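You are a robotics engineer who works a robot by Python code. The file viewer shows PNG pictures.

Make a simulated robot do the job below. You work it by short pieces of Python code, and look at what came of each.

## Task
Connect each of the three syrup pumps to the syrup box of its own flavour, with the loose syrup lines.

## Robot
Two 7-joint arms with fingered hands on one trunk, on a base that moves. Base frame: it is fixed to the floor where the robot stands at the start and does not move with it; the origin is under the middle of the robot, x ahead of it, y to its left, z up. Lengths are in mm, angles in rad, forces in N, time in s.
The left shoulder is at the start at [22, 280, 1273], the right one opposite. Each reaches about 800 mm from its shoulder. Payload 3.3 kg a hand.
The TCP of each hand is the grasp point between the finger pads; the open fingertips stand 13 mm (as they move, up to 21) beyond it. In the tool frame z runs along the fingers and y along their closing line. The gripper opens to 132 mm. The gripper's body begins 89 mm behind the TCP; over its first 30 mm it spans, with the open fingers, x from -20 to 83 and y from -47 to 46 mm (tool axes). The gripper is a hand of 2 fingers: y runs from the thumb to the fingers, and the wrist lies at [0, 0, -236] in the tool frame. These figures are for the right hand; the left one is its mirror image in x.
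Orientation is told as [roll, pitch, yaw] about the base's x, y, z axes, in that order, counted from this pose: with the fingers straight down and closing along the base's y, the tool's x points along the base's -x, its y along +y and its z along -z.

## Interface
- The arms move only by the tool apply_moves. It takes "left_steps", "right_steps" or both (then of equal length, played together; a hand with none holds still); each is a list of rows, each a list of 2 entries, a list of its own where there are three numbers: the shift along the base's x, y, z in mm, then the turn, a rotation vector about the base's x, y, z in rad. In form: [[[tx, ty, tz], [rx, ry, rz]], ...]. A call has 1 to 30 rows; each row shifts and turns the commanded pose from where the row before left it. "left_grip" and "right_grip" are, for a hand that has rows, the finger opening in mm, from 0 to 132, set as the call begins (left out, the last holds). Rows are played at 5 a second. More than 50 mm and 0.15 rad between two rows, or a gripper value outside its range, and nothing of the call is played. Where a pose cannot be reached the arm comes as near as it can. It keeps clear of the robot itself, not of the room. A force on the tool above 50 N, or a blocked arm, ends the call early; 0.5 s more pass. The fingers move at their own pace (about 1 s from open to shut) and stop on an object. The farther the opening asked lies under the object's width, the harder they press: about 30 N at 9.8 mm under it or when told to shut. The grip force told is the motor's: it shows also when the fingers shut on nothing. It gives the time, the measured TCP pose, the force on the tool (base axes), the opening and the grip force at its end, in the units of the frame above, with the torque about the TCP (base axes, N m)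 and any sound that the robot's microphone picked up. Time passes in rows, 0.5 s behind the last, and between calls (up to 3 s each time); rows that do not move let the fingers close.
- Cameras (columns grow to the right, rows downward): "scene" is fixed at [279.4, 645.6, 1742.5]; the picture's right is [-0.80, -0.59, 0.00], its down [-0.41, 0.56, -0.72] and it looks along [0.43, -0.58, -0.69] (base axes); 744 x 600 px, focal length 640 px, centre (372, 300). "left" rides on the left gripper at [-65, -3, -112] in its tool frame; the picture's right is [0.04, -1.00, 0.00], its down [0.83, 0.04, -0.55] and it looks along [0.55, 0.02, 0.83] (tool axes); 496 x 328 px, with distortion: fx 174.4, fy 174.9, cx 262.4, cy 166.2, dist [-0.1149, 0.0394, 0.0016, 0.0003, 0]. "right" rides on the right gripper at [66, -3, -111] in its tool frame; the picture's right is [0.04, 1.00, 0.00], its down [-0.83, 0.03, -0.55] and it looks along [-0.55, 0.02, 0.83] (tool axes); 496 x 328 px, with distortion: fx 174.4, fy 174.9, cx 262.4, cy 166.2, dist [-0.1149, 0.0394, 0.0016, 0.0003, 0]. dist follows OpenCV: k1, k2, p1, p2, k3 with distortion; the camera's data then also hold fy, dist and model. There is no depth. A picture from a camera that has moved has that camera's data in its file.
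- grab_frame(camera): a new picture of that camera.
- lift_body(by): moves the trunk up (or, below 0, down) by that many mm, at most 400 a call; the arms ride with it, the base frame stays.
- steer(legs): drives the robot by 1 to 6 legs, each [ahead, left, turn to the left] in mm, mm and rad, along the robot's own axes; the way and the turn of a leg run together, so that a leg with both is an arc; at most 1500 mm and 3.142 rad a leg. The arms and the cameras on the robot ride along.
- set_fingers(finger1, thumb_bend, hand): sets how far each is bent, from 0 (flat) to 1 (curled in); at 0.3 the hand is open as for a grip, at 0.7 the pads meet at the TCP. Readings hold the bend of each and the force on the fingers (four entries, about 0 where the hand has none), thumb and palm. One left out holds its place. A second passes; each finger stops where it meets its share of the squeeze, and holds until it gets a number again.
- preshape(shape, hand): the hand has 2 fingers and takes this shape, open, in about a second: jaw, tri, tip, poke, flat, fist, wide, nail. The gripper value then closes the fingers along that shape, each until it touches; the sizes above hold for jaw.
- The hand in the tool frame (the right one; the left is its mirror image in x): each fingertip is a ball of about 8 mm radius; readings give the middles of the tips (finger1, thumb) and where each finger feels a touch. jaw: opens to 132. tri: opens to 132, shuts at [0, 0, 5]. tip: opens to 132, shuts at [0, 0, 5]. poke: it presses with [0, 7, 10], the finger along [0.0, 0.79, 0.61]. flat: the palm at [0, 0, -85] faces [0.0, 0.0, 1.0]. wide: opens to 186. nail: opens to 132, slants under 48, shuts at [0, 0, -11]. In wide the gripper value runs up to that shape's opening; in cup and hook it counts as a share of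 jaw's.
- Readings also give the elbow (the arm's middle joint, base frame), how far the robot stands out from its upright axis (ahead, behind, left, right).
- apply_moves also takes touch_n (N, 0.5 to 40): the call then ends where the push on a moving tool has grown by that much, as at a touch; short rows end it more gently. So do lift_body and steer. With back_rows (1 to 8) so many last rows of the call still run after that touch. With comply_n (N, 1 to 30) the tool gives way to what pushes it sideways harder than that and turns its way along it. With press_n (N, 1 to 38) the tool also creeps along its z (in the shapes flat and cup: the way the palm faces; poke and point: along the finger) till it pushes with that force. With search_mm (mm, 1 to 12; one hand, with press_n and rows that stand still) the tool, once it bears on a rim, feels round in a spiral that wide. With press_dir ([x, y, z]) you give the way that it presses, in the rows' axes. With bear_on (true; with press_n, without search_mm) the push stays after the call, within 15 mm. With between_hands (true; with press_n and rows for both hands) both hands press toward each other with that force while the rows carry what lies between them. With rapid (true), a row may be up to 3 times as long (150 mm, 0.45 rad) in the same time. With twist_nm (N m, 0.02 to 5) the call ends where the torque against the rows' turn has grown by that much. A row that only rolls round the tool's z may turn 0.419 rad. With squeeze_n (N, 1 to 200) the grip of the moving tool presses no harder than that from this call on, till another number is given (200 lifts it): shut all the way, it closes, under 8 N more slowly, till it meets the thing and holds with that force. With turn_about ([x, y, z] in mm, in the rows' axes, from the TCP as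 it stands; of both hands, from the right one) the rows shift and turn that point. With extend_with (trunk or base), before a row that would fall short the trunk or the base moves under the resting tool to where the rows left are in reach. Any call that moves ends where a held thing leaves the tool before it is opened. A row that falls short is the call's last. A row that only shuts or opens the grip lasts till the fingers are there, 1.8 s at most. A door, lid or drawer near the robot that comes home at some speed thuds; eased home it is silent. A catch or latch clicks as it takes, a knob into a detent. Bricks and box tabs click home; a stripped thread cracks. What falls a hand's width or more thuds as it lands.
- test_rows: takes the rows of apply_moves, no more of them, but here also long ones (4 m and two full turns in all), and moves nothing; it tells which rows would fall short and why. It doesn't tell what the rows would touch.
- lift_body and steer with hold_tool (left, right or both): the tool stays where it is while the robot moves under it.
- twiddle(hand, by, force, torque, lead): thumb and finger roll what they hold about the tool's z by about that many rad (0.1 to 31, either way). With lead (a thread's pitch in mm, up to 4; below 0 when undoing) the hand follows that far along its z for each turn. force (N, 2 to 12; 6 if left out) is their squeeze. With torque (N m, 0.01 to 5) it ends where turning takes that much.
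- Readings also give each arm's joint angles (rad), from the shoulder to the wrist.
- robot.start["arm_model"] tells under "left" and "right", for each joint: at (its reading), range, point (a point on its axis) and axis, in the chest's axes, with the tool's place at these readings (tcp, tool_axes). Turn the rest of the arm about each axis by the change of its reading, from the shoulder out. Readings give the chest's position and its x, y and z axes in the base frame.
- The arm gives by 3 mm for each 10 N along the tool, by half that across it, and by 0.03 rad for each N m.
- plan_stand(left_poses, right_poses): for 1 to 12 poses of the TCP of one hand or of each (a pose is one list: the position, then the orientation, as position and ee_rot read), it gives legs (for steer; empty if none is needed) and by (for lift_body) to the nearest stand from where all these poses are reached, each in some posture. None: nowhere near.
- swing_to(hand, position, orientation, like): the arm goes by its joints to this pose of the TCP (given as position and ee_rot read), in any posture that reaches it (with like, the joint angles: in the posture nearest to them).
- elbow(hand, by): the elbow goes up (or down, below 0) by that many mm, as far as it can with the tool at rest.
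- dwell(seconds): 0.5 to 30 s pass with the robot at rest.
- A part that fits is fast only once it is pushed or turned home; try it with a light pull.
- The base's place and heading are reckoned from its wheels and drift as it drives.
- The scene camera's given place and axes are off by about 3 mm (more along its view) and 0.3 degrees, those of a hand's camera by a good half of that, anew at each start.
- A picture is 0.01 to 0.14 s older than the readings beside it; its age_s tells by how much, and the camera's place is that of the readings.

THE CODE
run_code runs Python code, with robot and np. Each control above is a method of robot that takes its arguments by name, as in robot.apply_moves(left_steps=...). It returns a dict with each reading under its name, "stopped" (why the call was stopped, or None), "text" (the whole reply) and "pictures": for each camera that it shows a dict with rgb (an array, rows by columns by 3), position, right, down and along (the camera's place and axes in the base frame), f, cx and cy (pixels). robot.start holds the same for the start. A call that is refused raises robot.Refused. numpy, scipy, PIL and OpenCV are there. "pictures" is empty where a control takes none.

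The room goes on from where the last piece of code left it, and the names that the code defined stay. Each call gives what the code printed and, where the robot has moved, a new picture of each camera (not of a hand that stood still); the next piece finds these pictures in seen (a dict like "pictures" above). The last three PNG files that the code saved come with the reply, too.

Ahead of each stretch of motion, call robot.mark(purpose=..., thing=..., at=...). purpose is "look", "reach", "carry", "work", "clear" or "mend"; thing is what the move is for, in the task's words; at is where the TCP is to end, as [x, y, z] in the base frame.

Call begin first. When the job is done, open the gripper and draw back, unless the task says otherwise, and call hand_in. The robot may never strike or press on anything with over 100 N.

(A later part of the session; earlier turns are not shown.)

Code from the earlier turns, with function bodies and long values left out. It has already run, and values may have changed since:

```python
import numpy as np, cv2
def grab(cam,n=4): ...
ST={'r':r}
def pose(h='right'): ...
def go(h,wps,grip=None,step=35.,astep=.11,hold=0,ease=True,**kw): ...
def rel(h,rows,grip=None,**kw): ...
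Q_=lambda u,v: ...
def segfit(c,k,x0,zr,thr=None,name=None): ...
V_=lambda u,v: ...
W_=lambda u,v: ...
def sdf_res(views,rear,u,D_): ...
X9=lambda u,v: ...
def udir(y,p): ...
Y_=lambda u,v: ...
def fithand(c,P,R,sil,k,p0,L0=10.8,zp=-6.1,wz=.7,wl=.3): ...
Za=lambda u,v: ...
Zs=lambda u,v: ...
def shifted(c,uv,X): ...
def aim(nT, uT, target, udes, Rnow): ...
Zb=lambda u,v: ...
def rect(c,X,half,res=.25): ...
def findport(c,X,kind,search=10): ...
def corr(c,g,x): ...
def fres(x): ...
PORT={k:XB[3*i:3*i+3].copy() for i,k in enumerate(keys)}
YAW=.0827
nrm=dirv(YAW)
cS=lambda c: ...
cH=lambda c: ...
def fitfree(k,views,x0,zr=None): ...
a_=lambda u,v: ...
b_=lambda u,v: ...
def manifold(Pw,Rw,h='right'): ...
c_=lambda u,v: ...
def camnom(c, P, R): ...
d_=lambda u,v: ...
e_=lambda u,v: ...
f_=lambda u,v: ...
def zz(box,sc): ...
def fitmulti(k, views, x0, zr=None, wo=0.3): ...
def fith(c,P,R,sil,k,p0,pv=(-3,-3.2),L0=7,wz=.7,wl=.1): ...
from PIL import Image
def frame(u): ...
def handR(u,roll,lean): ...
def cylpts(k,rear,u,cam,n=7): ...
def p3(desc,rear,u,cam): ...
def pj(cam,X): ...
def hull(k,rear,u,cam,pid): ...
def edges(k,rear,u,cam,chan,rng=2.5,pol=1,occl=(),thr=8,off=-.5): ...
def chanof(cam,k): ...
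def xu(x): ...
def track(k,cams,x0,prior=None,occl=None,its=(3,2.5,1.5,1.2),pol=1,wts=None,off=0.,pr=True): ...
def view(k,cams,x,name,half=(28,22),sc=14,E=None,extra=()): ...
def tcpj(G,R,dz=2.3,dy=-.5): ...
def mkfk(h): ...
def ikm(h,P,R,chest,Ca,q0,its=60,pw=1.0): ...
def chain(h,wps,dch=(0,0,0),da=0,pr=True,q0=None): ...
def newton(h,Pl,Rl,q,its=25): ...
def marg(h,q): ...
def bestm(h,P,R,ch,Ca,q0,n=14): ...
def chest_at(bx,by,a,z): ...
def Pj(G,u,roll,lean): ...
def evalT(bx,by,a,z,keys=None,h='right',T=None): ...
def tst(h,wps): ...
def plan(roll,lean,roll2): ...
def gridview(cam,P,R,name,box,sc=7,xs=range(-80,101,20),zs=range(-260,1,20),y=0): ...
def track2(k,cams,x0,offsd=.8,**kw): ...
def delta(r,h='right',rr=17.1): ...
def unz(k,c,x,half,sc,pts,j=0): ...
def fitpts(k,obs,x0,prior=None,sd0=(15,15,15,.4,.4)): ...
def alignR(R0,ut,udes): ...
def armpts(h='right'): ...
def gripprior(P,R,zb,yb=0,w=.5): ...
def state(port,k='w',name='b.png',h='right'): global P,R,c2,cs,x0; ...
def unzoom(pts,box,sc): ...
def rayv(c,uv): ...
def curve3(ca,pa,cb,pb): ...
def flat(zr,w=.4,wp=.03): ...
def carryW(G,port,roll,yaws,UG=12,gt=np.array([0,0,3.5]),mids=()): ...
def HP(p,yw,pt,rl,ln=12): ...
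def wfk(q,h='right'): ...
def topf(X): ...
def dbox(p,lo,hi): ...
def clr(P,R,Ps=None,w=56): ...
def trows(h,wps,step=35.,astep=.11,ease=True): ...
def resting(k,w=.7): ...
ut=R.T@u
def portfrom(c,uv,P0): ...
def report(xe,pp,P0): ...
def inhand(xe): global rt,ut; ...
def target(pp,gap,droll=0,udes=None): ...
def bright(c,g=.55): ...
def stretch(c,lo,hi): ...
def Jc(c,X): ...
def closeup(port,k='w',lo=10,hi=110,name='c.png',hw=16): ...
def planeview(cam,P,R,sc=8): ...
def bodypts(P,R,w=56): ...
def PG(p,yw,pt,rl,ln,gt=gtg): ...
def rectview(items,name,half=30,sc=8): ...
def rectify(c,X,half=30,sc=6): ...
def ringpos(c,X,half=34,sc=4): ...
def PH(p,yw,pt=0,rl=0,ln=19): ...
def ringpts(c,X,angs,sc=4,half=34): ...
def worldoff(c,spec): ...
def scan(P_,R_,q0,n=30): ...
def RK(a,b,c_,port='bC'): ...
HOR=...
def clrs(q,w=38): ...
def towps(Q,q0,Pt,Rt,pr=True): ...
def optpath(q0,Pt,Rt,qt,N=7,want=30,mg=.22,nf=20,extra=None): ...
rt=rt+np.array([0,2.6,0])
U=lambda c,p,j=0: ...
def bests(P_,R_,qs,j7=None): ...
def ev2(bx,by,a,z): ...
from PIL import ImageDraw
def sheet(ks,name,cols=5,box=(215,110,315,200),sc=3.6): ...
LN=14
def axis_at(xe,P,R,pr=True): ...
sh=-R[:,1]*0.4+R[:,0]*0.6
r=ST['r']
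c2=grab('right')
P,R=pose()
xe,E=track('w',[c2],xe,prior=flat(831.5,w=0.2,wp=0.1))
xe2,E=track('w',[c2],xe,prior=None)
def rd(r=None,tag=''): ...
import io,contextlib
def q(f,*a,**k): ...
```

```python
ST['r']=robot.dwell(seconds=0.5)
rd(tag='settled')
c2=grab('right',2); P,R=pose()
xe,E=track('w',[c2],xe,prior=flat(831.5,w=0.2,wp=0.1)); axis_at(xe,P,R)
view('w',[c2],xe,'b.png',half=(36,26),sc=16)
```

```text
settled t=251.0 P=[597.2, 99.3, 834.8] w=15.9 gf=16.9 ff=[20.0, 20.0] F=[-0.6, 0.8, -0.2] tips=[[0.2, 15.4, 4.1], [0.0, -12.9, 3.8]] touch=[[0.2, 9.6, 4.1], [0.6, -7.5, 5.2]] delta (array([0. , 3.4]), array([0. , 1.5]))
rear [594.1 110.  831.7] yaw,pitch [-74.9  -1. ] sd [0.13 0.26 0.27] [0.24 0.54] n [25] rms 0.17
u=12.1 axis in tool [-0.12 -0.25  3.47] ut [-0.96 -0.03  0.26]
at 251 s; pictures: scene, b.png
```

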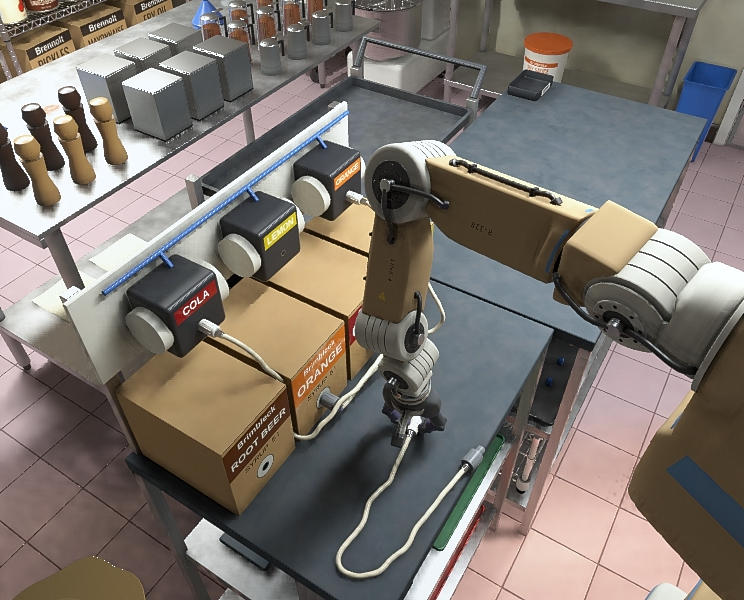

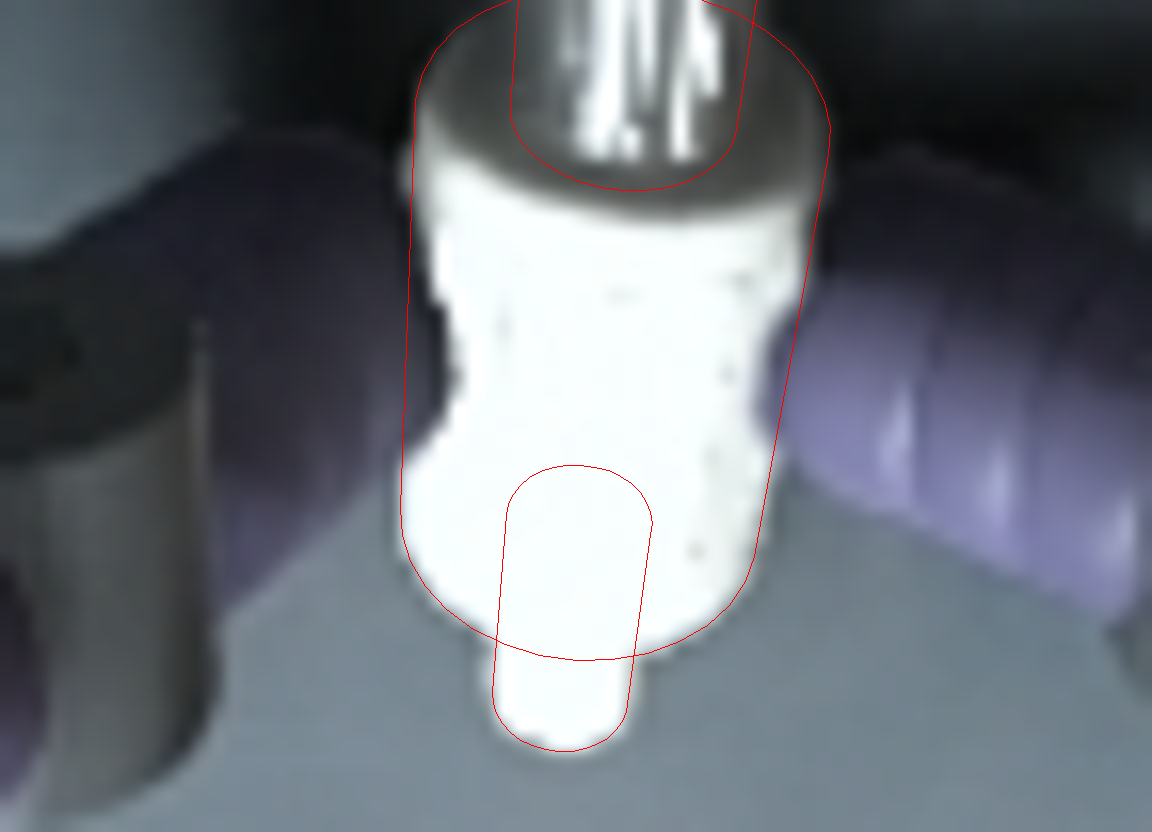

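```python
for i in range(3):
    ST['r']=robot.dwell(seconds=0.5)
    rd(tag='hold%d'%i)
```

```text
hold0 t=251.5 P=[596.8, 99.5, 835.2] w=14.9 gf=11.4 ff=[9.9, 9.6] F=[0.0, 0.0, 0.2] tips=[[0.3, 14.8, 5.0], [0.1, -13.8, 4.6]] touch=[[0.0, 9.6, 4.2], [-0.5, -7.7, 4.9]] delta (array([-2.1,  0.7]), array([-0.8, -1.3]))
hold1 t=252.0 P=[596.9, 99.5, 835.2] w=14.9 gf=11.6 ff=[9.8, 9.6] F=[0.0, 0.3, 0.1] tips=[[0.3, 14.8, 5.0], [0.1, -13.8, 4.6]] touch=[[0.1, 10.2, 4.6], [-0.6, -7.8, 4.8]] delta (array([-1.2,  0.5]), array([-0.6, -1.6]))
hold2 t=252.5 P=[596.9, 99.5, 835.2] w=14.9 gf=11.3 ff=[9.8, 9.6] F=[0.7, 0.0, 0.0] tips=[[0.3, 14.8, 5.0], [0.1, -13.8, 4.6]] touch=[[0.5, 9.9, 5.5], [0.4, -8.9, 4.7]] delta (array([1.4, 0.3]), array([0.6, 0.8]))
at 252 s; pictures: scene
```

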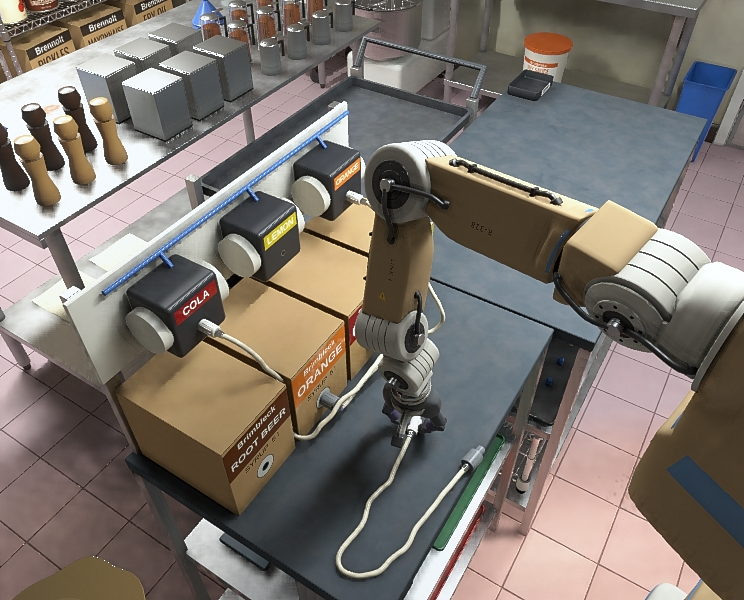

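```python
P,R=pose()
robot.mark(purpose='carry',thing='white plug of the lemon syrup line',at=[float(v) for v in P+[0,0,4]])
q(rel,'right',[([0,0,2],[0,0,0])]*2)
rd(tag='lifted')
for i in range(2):
    ST['r']=robot.dwell(seconds=0.5)
    rd(tag='hold%d'%i)
c2=grab('right',2); P,R=pose()
x0=xe.copy(); x0[2]+=4
xe,E=track('w',[c2],x0,prior=gripprior(P,R,3.5,-0.3,0.3)); axis_at(xe,P,R)
view('w',[c2],xe,'b.png',half=(36,26),sc=16)
```

```text
lifted t=253.1 P=[597.5, 99.0, 837.7] w=14.9 gf=11.5 ff=[9.4, 9.4] F=[-0.2, -0.4, -0.5] tips=[[0.3, 14.8, 5.0], [0.1, -13.8, 4.6]] touch=[[0.1, 10.1, 4.6], [0.5, -7.1, 5.7]] delta (array([-1.2,  2.2]), array([-0.6,  0.8]))
hold0 t=253.6 P=[597.7, 99.1, 837.7] w=14.9 gf=11.0 ff=[9.4, 9.4] F=[-0.1, -0.1, -0.8] tips=[[0.3, 14.8, 5.0], [0.1, -13.8, 4.6]] touch=[[0.6, 9.4, 4.7], [-0.6, -7.6, 4.3]] delta (array([-0.8, -0.7]), array([ 0.8, -1.5]))
hold1 t=254.1 P=[597.6, 99.1, 837.7] w=14.9 gf=10.5 ff=[9.5, 9.5] F=[-0.5, -0.3, -0.8] tips=[[0.3, 14.8, 5.0], [0.1, -13.8, 4.6]] touch=[[-0.1, 10.0, 5.2], [0.3, -8.2, 5.2]] delta (array([0.6, 1.5]), array([-1.1,  0.5]))
rear [595.  111.6 834.1] yaw,pitch [-74.9   0.5] sd [0.14 0.29 0.36] [0.24 0.58] n [30] rms 0.32
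u=13.6 axis in tool [-0.09  0.75  3.58] ut [-0.97 -0.03  0.23]
at 254 s; pictures: scene, right, b.png
```

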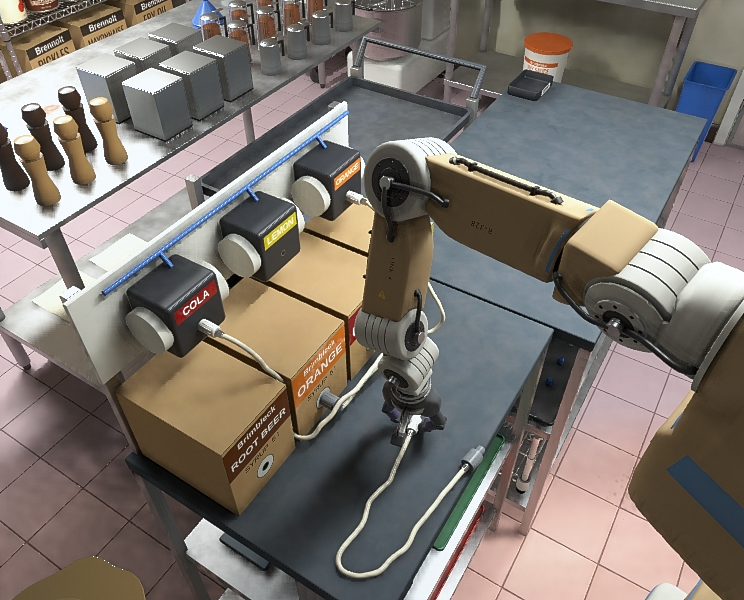

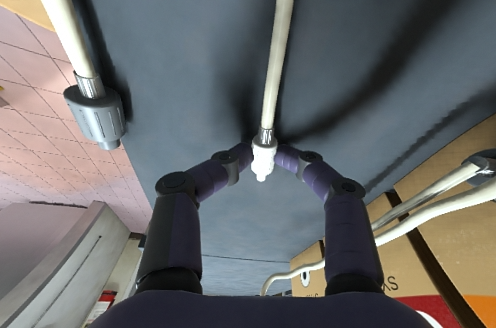

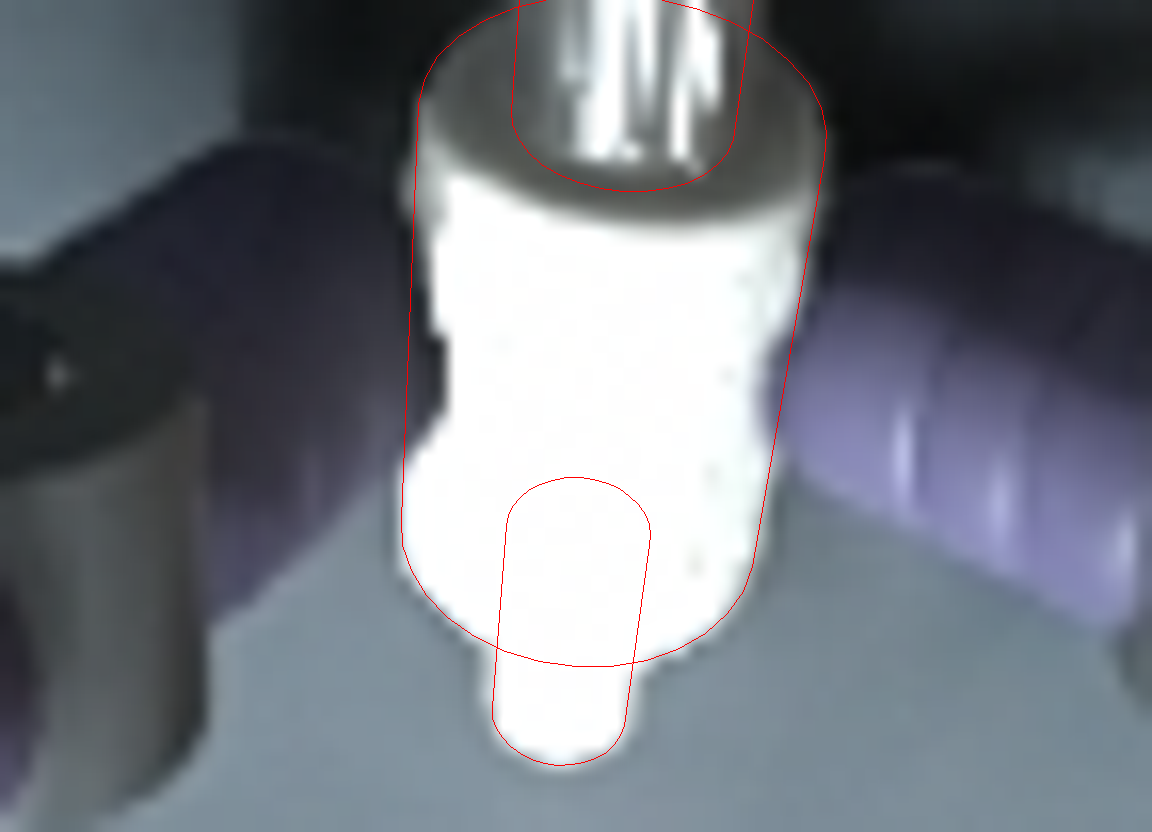

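```python
q(rel,'right',[([0,0,0],[0,0,0])],grip=0,squeeze_n=18)
rd(tag='sq18')
for i in range(3):
    ST['r']=robot.dwell(seconds=0.5)
    rd(tag='hold%d'%i)
c2=grab('right',2); P,R=pose()
xe,E=track('w',[c2],xe,prior=gripprior(P,R,3.5,0.3,0.3)); axis_at(xe,P,R)
view('w',[c2],xe,'b.png',half=(36,26),sc=16)
```

```text
sq18 t=254.8 P=[597.6, 99.1, 837.7] w=14.1 gf=8.7 ff=[7.6, 7.6] F=[0.1, -0.4, -0.3] tips=[[0.3, 14.8, 5.0], [0.7, -14.9, 5.0]] touch=[[-0.5, 10.2, 4.7], [0.5, -7.9, 4.1]] delta (array([-0.9, -1.8]), array([-2.4, -0.4]))
hold0 t=255.3 P=[597.6, 99.1, 837.7] w=14.2 gf=8.0 ff=[6.9, 7.0] F=[1.3, 0.0, -0.7] tips=[[0.3, 14.8, 5.0], [0.7, -14.9, 5.0]] touch=[[-0.9, 10.2, 5.0], [0.0, -8.1, 6.3]] delta (array([0. , 2.6]), array([-3.5, -1.4]))
hold1 t=255.8 P=[597.6, 99.0, 837.7] w=14.2 gf=7.7 ff=[6.9, 7.1] F=[0.0, 0.3, -0.5] tips=[[0.3, 14.8, 5.0], [0.7, -14.9, 5.0]] touch=[[0.2, 10.2, 4.6], [0.1, -8.1, 5.7]] delta (array([-1.2,  1.4]), array([-0.3, -1.2]))
hold2 t=256.3 P=[597.6, 99.1, 837.7] w=14.2 gf=8.7 ff=[6.9, 7.0] F=[-0.1, -0.2, -0.7] tips=[[0.3, 14.8, 5.0], [0.7, -14.9, 5.0]] touch=[[-0.5, 10.2, 5.6], [0.4, -7.7, 6.6]] delta (array([1.8, 3. ]), array([-2.3, -0.6]))
rear [594.8 111.6 833.9] yaw,pitch [-74.9   0.4] sd [0.16 0.38 0.54] [0.26 0.7 ] n [30] rms 0.28
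u=13.7 axis in tool [-0.03  0.54  3.83] ut [-0.97 -0.03  0.23]
at 256 s; pictures: scene, b.png
```

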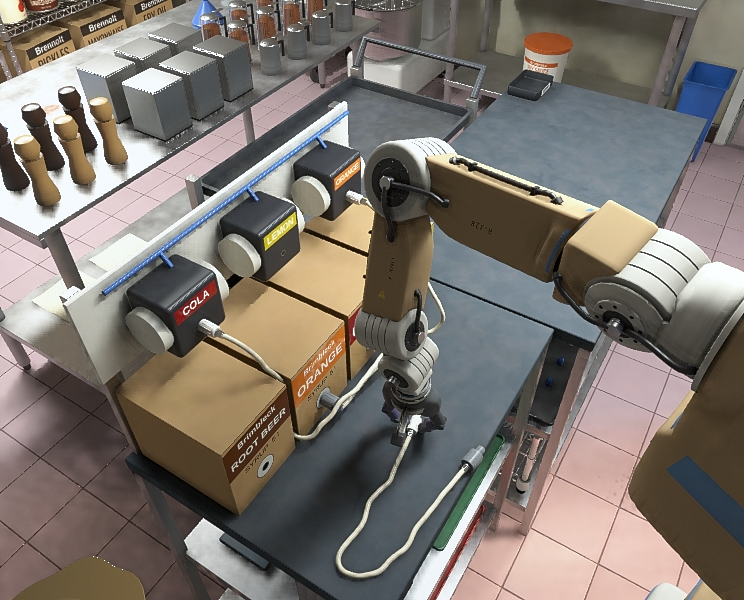

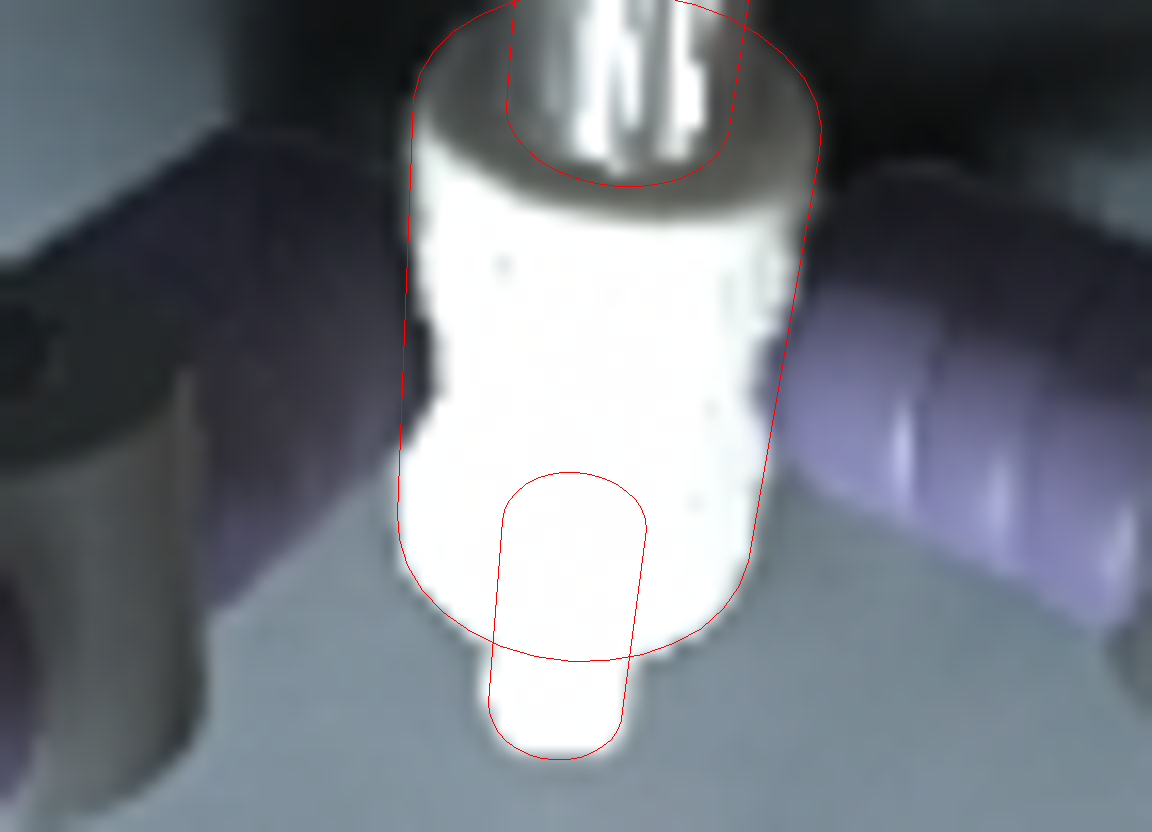

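```python
q(rel,'right',[([0,0,0],[0,0,0])],grip=0,squeeze_n=42)
rd(tag='sq42')
for i in range(3):
    ST['r']=robot.dwell(seconds=0.5)
    rd(tag='hold%d'%i)
c2=grab('right',2); P,R=pose()
xe,E=track('w',[c2],xe,prior=gripprior(P,R,3.5,0.3,0.3)); axis_at(xe,P,R)
view('w',[c2],xe,'b.png',half=(36,26),sc=16)
```

```text
sq42 t=256.8 P=[597.6, 99.0, 837.7] w=13.5 gf=13.6 ff=[11.4, 11.6] F=[-0.2, 1.2, -0.4] tips=[[0.3, 14.8, 5.0], [0.7, -14.9, 5.0]] touch=[[0.1, 9.2, 5.1], [-0.3, -7.3, 5.1]] delta (array([0.2, 0.2]), array([-0.5, -1.8]))
hold0 t=257.3 P=[597.6, 99.1, 837.7] w=13.3 gf=13.7 ff=[12.1, 12.1] F=[0.0, -0.1, -0.6] tips=[[0.3, 14.8, 5.0], [-0.2, -13.0, 4.6]] touch=[[-0.2, 9.5, 4.4], [0.2, -7.7, 4.9]] delta (array([-1.5,  0.8]), array([-1.3,  1. ]))
hold1 t=257.8 P=[597.6, 99.1, 837.7] w=13.3 gf=13.5 ff=[12.1, 12.3] F=[0.0, 0.5, 0.1] tips=[[0.3, 14.8, 5.0], [-0.2, -13.0, 4.6]] touch=[[0.2, 9.9, 5.5], [0.2, -8.9, 4.8]] delta (array([1.4, 0.7]), array([-0.3,  1.3]))
hold2 t=258.3 P=[597.6, 99.1, 837.7] w=13.3 gf=13.4 ff=[12.0, 12.1] F=[0.1, -0.1, 0.5] tips=[[0.3, 14.8, 5.0], [-0.2, -13.0, 4.6]] touch=[[-0.3, 9.9, 4.8], [0.4, -8.4, 5.1]] delta (array([-0.6,  1.5]), array([-1.7,  1.8]))
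rear [594.8 111.7 834.3] yaw,pitch [-74.5  -0.3] sd [0.15 0.31 0.39] [0.25 0.59] n [27] rms 0.19
u=13.8 axis in tool [-0.09  0.68  3.64] ut [-0.97 -0.03  0.25]
at 258 s; pictures: scene, b.png
```

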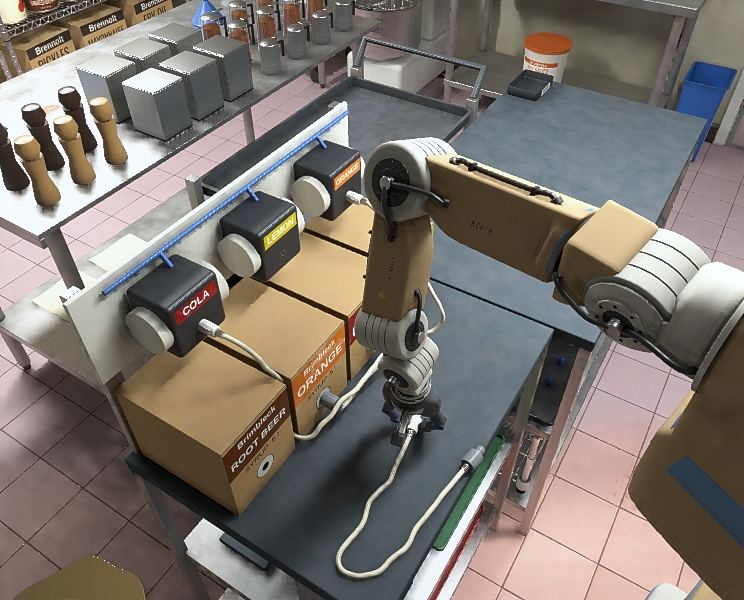

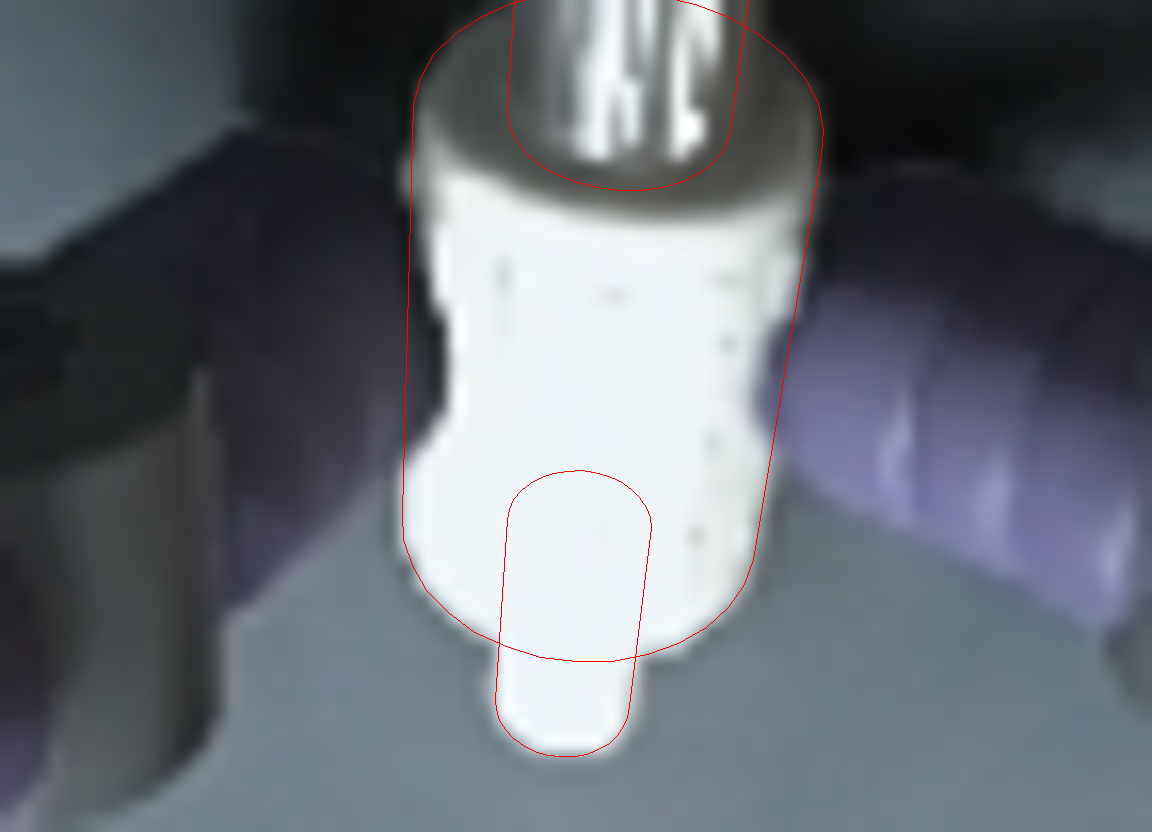

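```python
pL=np.array(PORT['pL']); print(pL,nrm,np.degrees(YAW))
for rl in (40,48):
    wps=[PG(np.array([612,99,852.]),-60,5,2,LN),PG(np.array([645,99,900.]),-40,12,10,LN),PG(np.array([700,98,1000.]),-20,17,25,LN),PG(np.array([780,92,1064.]),-2,7,rl-5,LN),PG(pL-43*nrm,np.degrees(YAW),0,rl,LN)]
    print(rl,trows('right',wps,step=30,astep=0.09)[:300])
    w2=wps+[PG(pL-13*nrm,np.degrees(YAW),0,rl,LN)]
    print(rl,trows('right',w2,step=35,astep=0.11)[:300])
    print([np.round(clr(P_,R_,None,16),0) for P_,R_ in w2])
```

```text
[ 868.28   94.95 1078.12] [1.   0.08 0.  ] 4.738360965731908
40 every row is in reach
40 every row is in reach
[array([21,  0]), array([65,  4]), array([30,  2]), array([58,  0]), array([35,  1]), array([5, 0])]
48 every row is in reach
48 every row is in reach
[array([21,  0]), array([65,  4]), array([30,  2]), array([56,  0]), array([34,  9]), array([5, 1])]
at 258 s; pictures: scene
```

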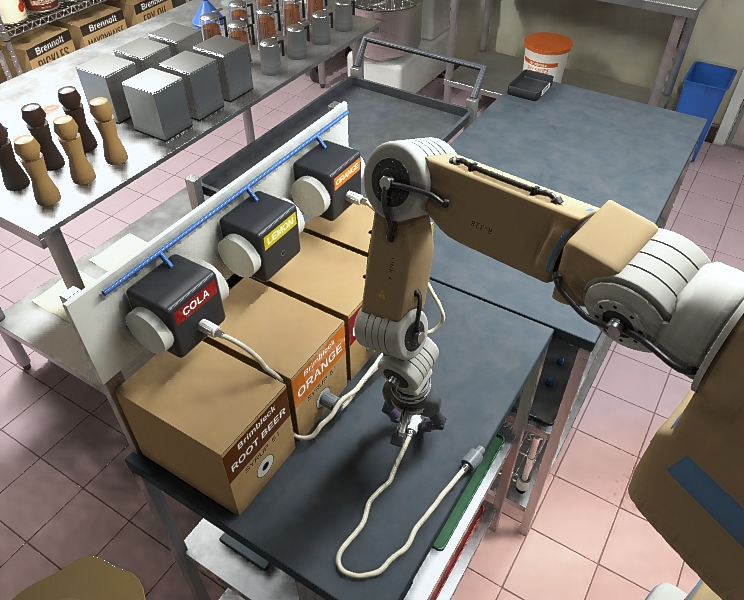

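```python
rl=45
wps=[PG(np.array([612,99,852.]),-60,5,2,LN),PG(np.array([645,99,900.]),-40,12,10,LN),PG(np.array([700,98,1000.]),-20,17,25,LN),PG(np.array([780,92,1064.]),-2,7,rl-5,LN),PG(pL-43*nrm,np.degrees(YAW),0,rl,LN)]
robot.mark(purpose='carry',thing='white plug of the lemon syrup line',at=[float(v) for v in wps[-1][0]])
xprev=xe.copy(); inhand(xe); ut0,rt0=ut.copy(),rt.copy()
r=go('right',wps,step=28,astep=0.085)
rd(tag='at pump')
c2=grab('right'); cs=grab('scene'); P,R=pose()
uu=R@ut0; x0=np.r_[P+R@rt0,np.arctan2(uu[1],uu[0]),np.arcsin(uu[2])]
view('w',[c2,cs],x0,'b.png',half=(36,30),sc=11)
```

```text
t 263.5 stopped: None
  position [823.9, 94.9, 1083.3];  ee_rot [-0.798, -0.176, 0.259];  contact_force [-0.3, -0.3, -0.6];  wrist_torque [0.01, -0.01, 0.01];  width 13.7;  gripper_force 13.8;  fingertips [[0.1, 14.2, 4.8], [0.5, -13.2, 3.6]];  touch [[0.2, 10.2, 6.3], [0.6, -7.5, 5.0]];  finger forces [12.8, 0.0, 0.1, 0.0, 13.4, 0.0];  bend [0.66, 0.67];  joint angles [-0.691, 2.133, -0.464, 1.354, -1.171, 0.243, 1.18];
at pump t=263.5 P=[823.9, 94.9, 1083.3] w=13.7 gf=13.8 ff=[12.8, 13.4] F=[-0.3, -0.3, -0.6] tips=[[0.1, 14.2, 4.8], [0.5, -13.2, 3.6]] touch=[[0.2, 10.2, 6.3], [0.6, -7.5, 5.0]] delta (array([4.8, 3.3]), array([0.3, 0.2]))
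at 264 s; pictures: scene, right, b.png
```

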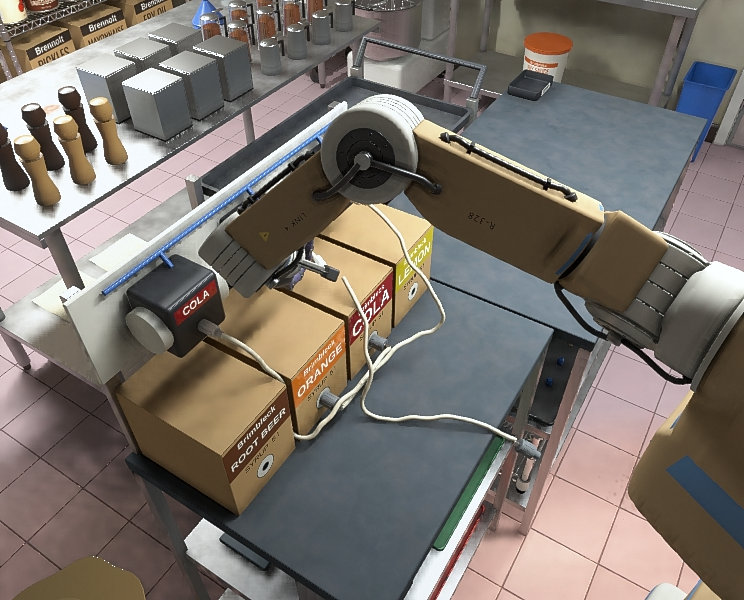

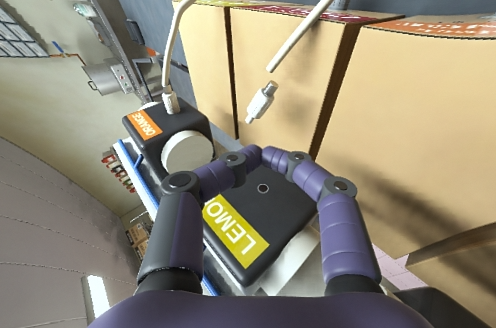

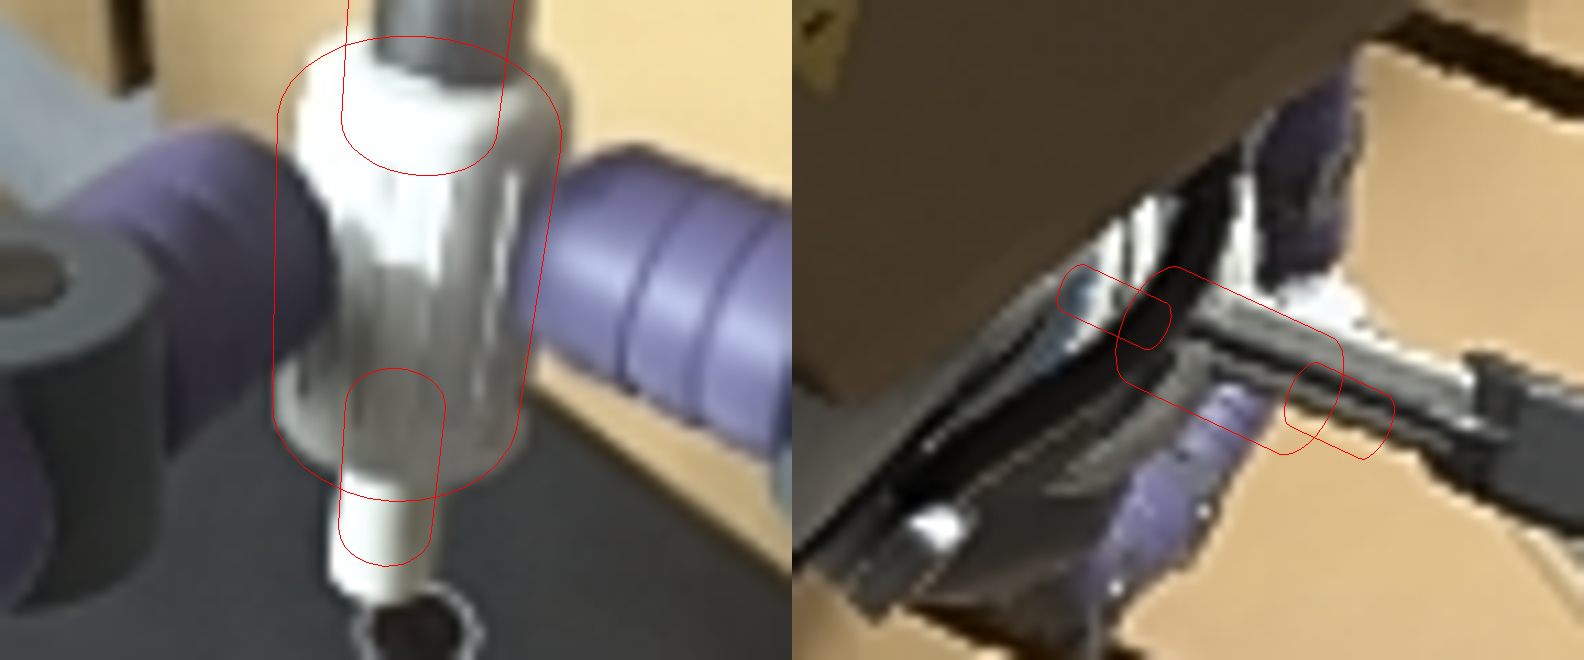

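```python
c2=grab('right'); cs=grab('scene'); P,R=pose()
Image.fromarray(np.clip(c2['rgb'],0,255).astype(np.uint8)).resize((1488,984),Image.BICUBIC).save('a.png')
Image.fromarray(np.clip(cs['rgb'],0,255).astype(np.uint8)).crop((200,150,600,500)).resize((1400,1225),Image.BICUBIC).save('b.png')
```

```text
at 266 s; pictures: a.png, b.png
```

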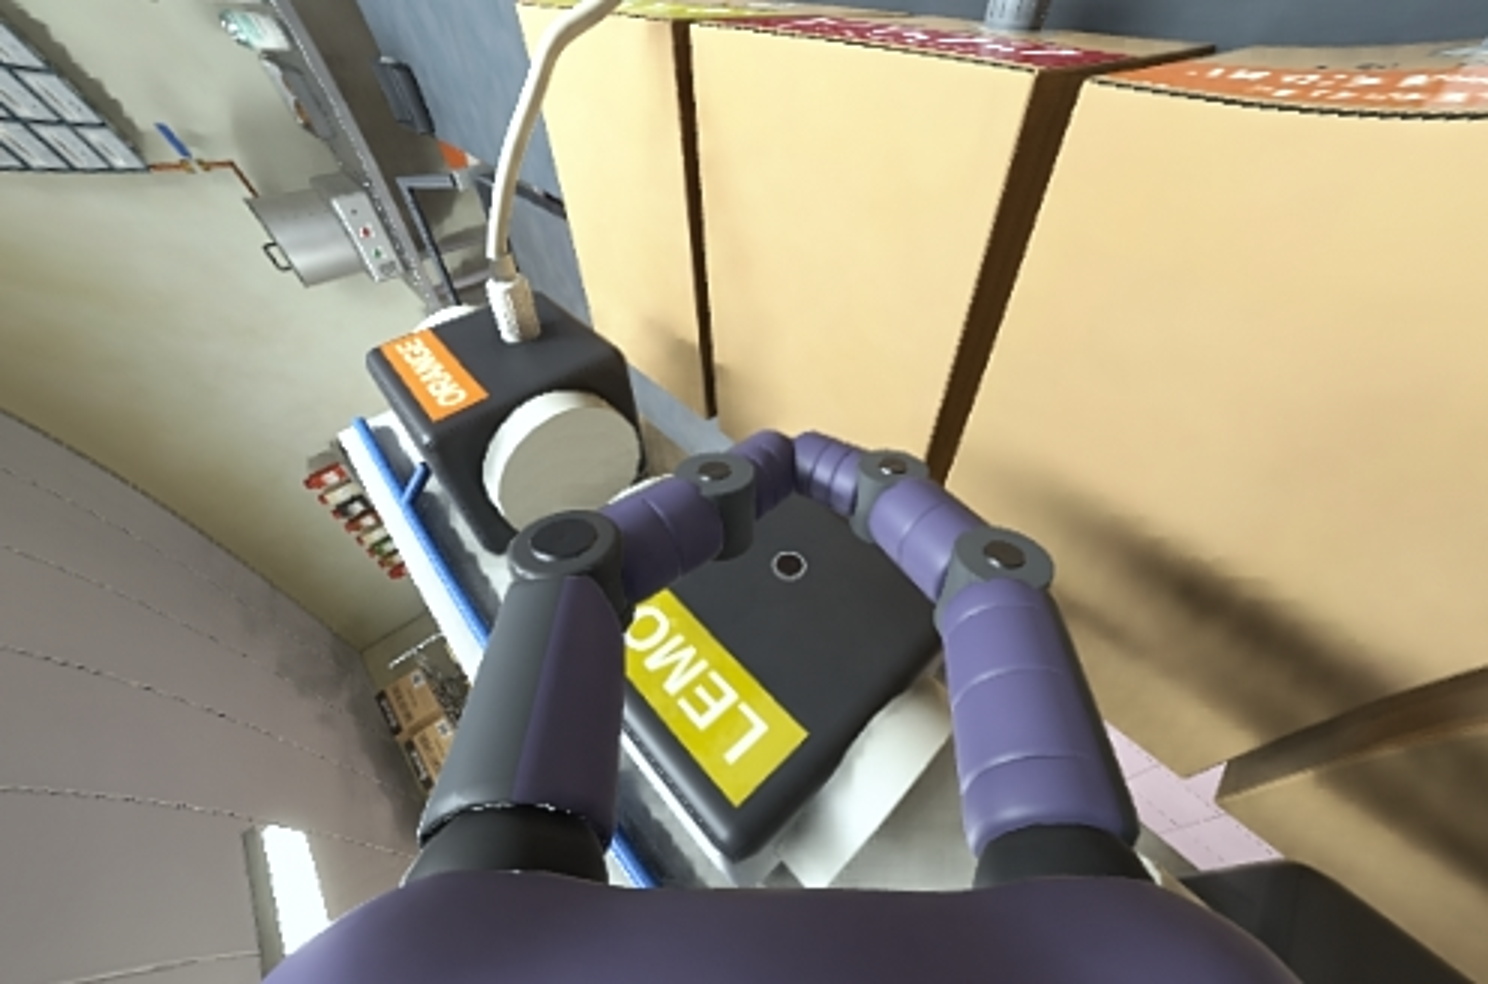

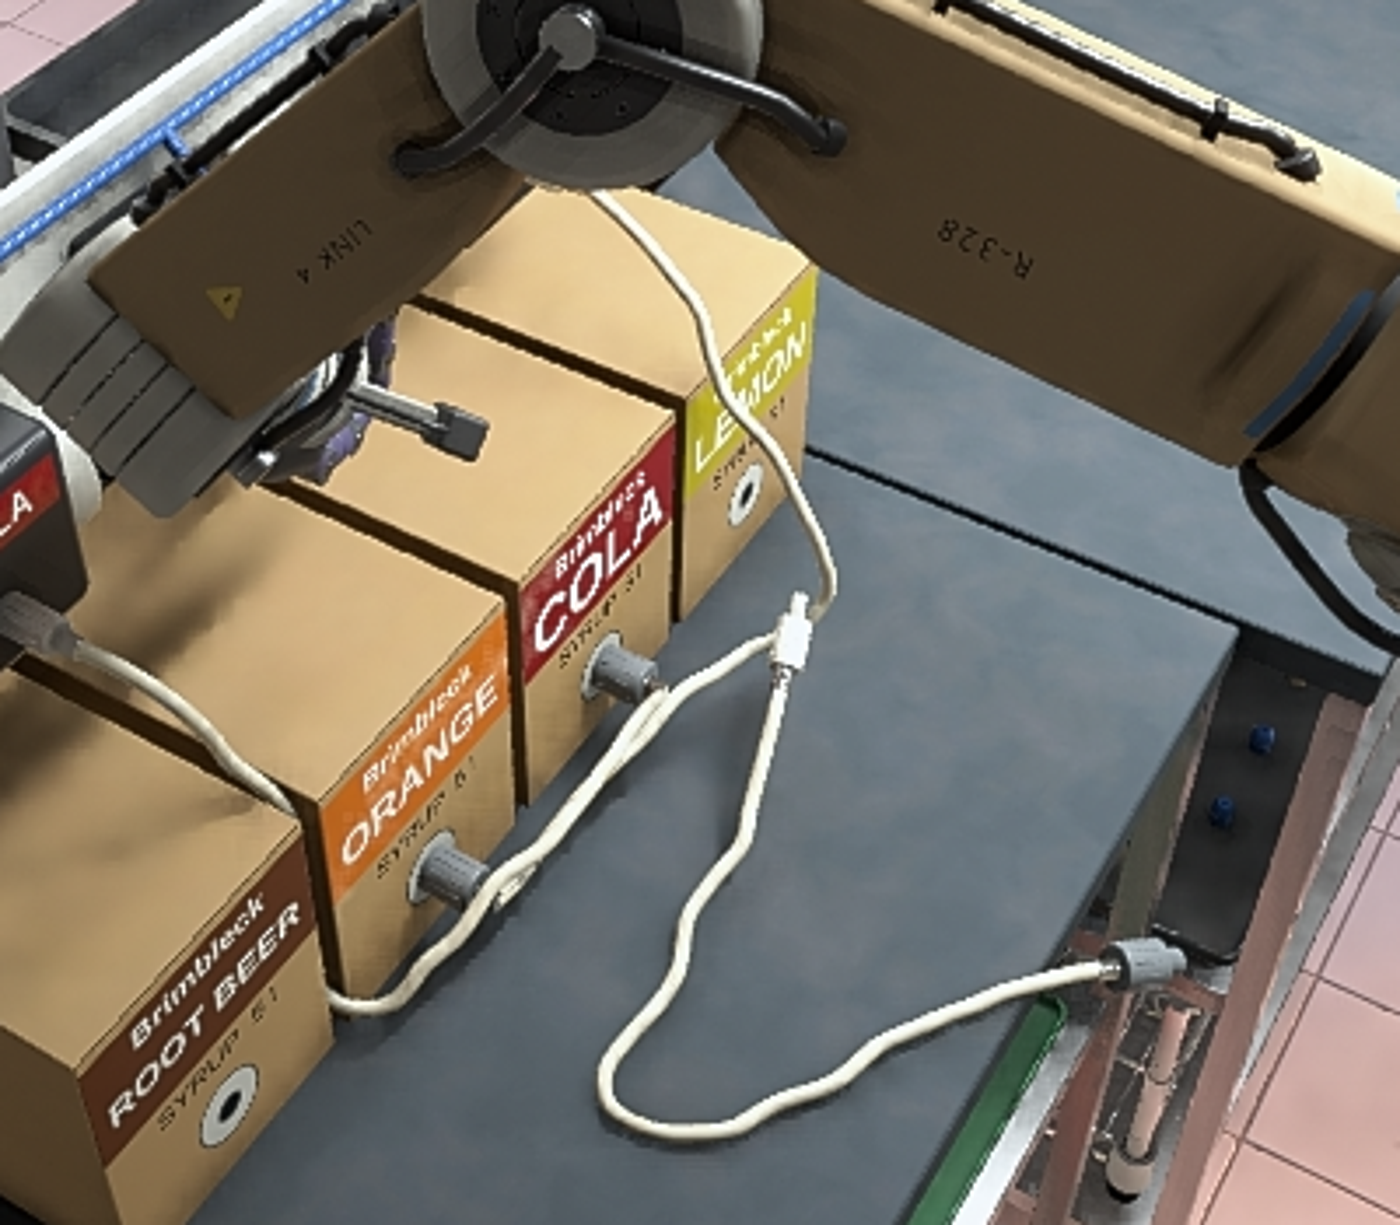

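```python
cs=grab('scene',8)
im=Image.fromarray(np.clip(cs['rgb'],0,255).astype(np.uint8)).crop((395,295,465,375)).resize((1120,1280),Image.BICUBIC)
dr=ImageDraw.Draw(im)
Ho=np.array(HOR); print(Ho.shape); print(np.round(Ho[::max(1,len(Ho)//25)],0))
print(cS)
im.save('a.png')
```

```text
(16, 3)
[[ 704.  154.  866.]
 [ 711.  117.  866.]
 [ 713.   77.  871.]
 [ 707.   47.  878.]
 [ 700.   14.  891.]
 [ 689.  -19.  894.]
 [ 672.  -45.  900.]
 [ 657.  -64.  901.]
 [ 652.  -82.  915.]
 [ 667.  -90.  938.]
 [ 682.  -88.  966.]
 [ 702.  -88.  996.]
 [ 738.  -93. 1021.]
 [ 773.  -95. 1041.]
 [ 814.  -97. 1061.]
 [ 849.  -97. 1078.]]
<function <lambda> at 0x7f3c62bc6700>
at 266 s; pictures: a.png
```

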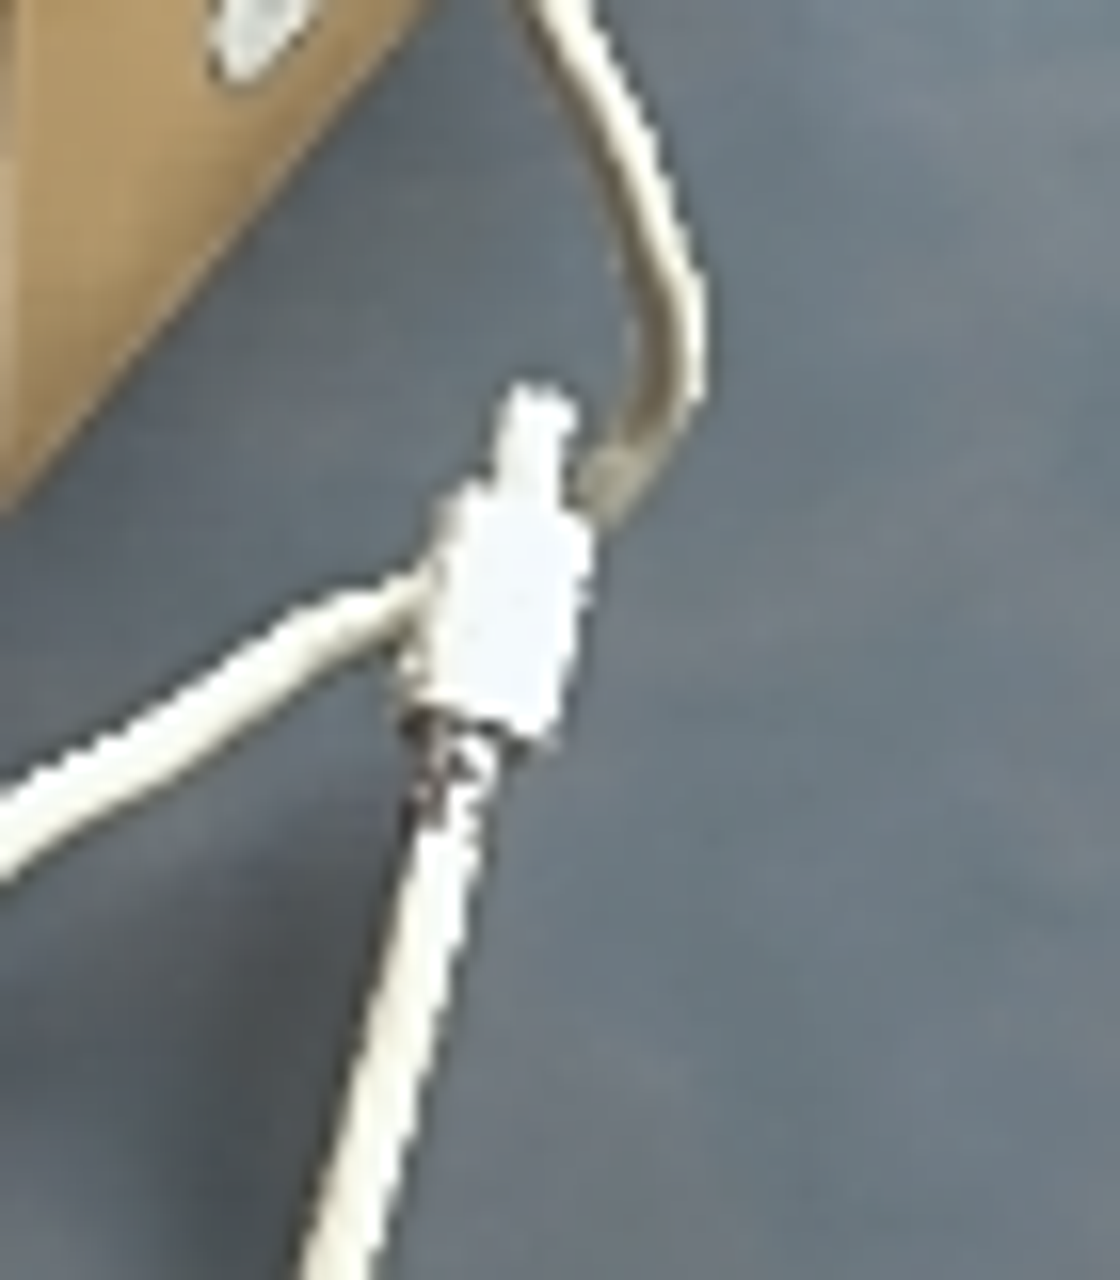

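```python
def zp(x,y): return np.array([395+x/16-0.5,295+y/16-0.5])
uvc=zp(500,610); uvr=zp(478,720); uvn=zp(540,385)
print(np.round(pj(cs,Ho),1))
for z_ in (835,860,880,900,915,930):
    out=[]
    for uv in (uvr,uvc,uvn):
        dv=rayv(cs,uv); dv=np.ravel(dv); t=(z_-cs['position'][2])/dv[2]; out.append(np.round(np.array(cs['position'])+t*dv,0))
    print(z_,out)
# own hose on table
for uv in [(421,358),(412,392),(397,408),(392,432),(373,458),(400,473),(440,458),(480,437),(515,427),(528,425),(538,424)]:
    dv=np.ravel(rayv(cs,np.array(uv,float))); t=(826.5-cs['position'][2])/dv[2]; print(uv,np.round(np.array(cs['position'])+t*dv,0))
```

```text
[[342.3 409.2]
 [352.8 393.4]
 [366.  376. ]
 [378.5 364.4]
 [392.8 350.2]
 [408.6 340.8]
 [424.7 333.9]
 [437.  331.1]
 [445.7 321. ]
 [441.5 305.9]
 [434.9 291.9]
 [426.5 274.6]
 [411.9 254.4]
 [396.4 237.4]
 [378.5 219.6]
 [362.6 204.7]]
835 [array([695., -86., 835.]), array([ 702., -103.,  835.]), array([ 719., -138.,  835.])]
860 [array([683., -66., 860.]), array([691., -82., 860.]), array([ 707., -116.,  860.])]
880 [array([674., -50., 880.]), array([681., -66., 880.]), array([697., -99., 880.])]
900 [array([665., -33., 900.]), array([672., -49., 900.]), array([688., -82., 900.])]
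915 [array([658., -21., 915.]), array([665., -37., 915.]), array([680., -69., 915.])]
930 [array([651.,  -9., 930.]), array([658., -24., 930.]), array([673., -56., 930.])]
(421, 358) [678. -49. 826.]
(412, 392) [646.  28. 826.]
(397, 408) [648.  73. 826.]
(392, 432) [626. 119. 827.]
(373, 458) [622. 179. 827.]
(400, 473) [570. 176. 827.]
(440, 458) [533. 114. 826.]
(480, 437) [501.  39. 826.]
(515, 427) [463. -14. 826.]
(528, 425) [447. -31. 826.]
(538, 424) [434. -43. 826.]
at 266 s; pictures: none, as the robot has not moved
```

```python
G0=np.array([664,-34,905.])
for pt in (10,25):
  for yw in (-68,-55):
    Pg,Rg=PG(G0,yw,pt,0,17)
    Pv=Pg-85*Rg[:,2]
    wps=[PG(np.array([770,85,1080.]),-8,2,33,16),PG(np.array([700,55,1045.]),-38,pt*0.6,12,17),(Pv,Rg)]
    print(pt,yw,np.round(Pv),trows('right',wps)[:200].replace('\n',' '),'|',trows('right',wps+[(Pg,Rg)])[:300].replace('\n',' '))
    print([np.round(clr(P_,R_,None,45),0) for P_,R_ in wps+[(Pg,Rg)]])
```

```text
10 -68 [649.   4. 985.] every row is in reach | every row is in reach
[array([66,  0]), array([50,  0]), array([56,  2]), array([37,  4])]
10 -55 [641.  -1. 985.] every row is in reach | every row is in reach
[array([66,  0]), array([50,  0]), array([70,  2]), array([47,  4])]
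25 -68 [642.  22. 972.] right hand would fall short: row 14, 15 (row 14: joint 5, 7 at its end (1 is at the shoulder); short by 10.0 mm and 0.052 rad; another posture of the arm reaches the last | right hand would fall short: row 13, 14 (row 13: joint 7 at its end (1 is at the shoulder); short by 7.0 mm and 0.035 rad; another posture of the arm reaches the last pos
[array([66,  0]), array([50,  0]), array([59,  4]), array([40,  4])]
25 -55 [630.  15. 972.] right hand would fall short: row 12, 13 (row 12: joint 7 at its end (1 is at the shoulder); short by 7.0 mm and 0.017 rad; another posture of the arm reaches the last pos | right hand would fall short: row 13 (row 13: joint 5, 7 at its end (1 is at the shoulder); short by 30.0 mm and 0.087 rad; another posture of the arm reaches the last pos
[array([66,  0]), array([50,  0]), array([81,  2]), array([52,  2])]
at 266 s; pictures: scene, right
```

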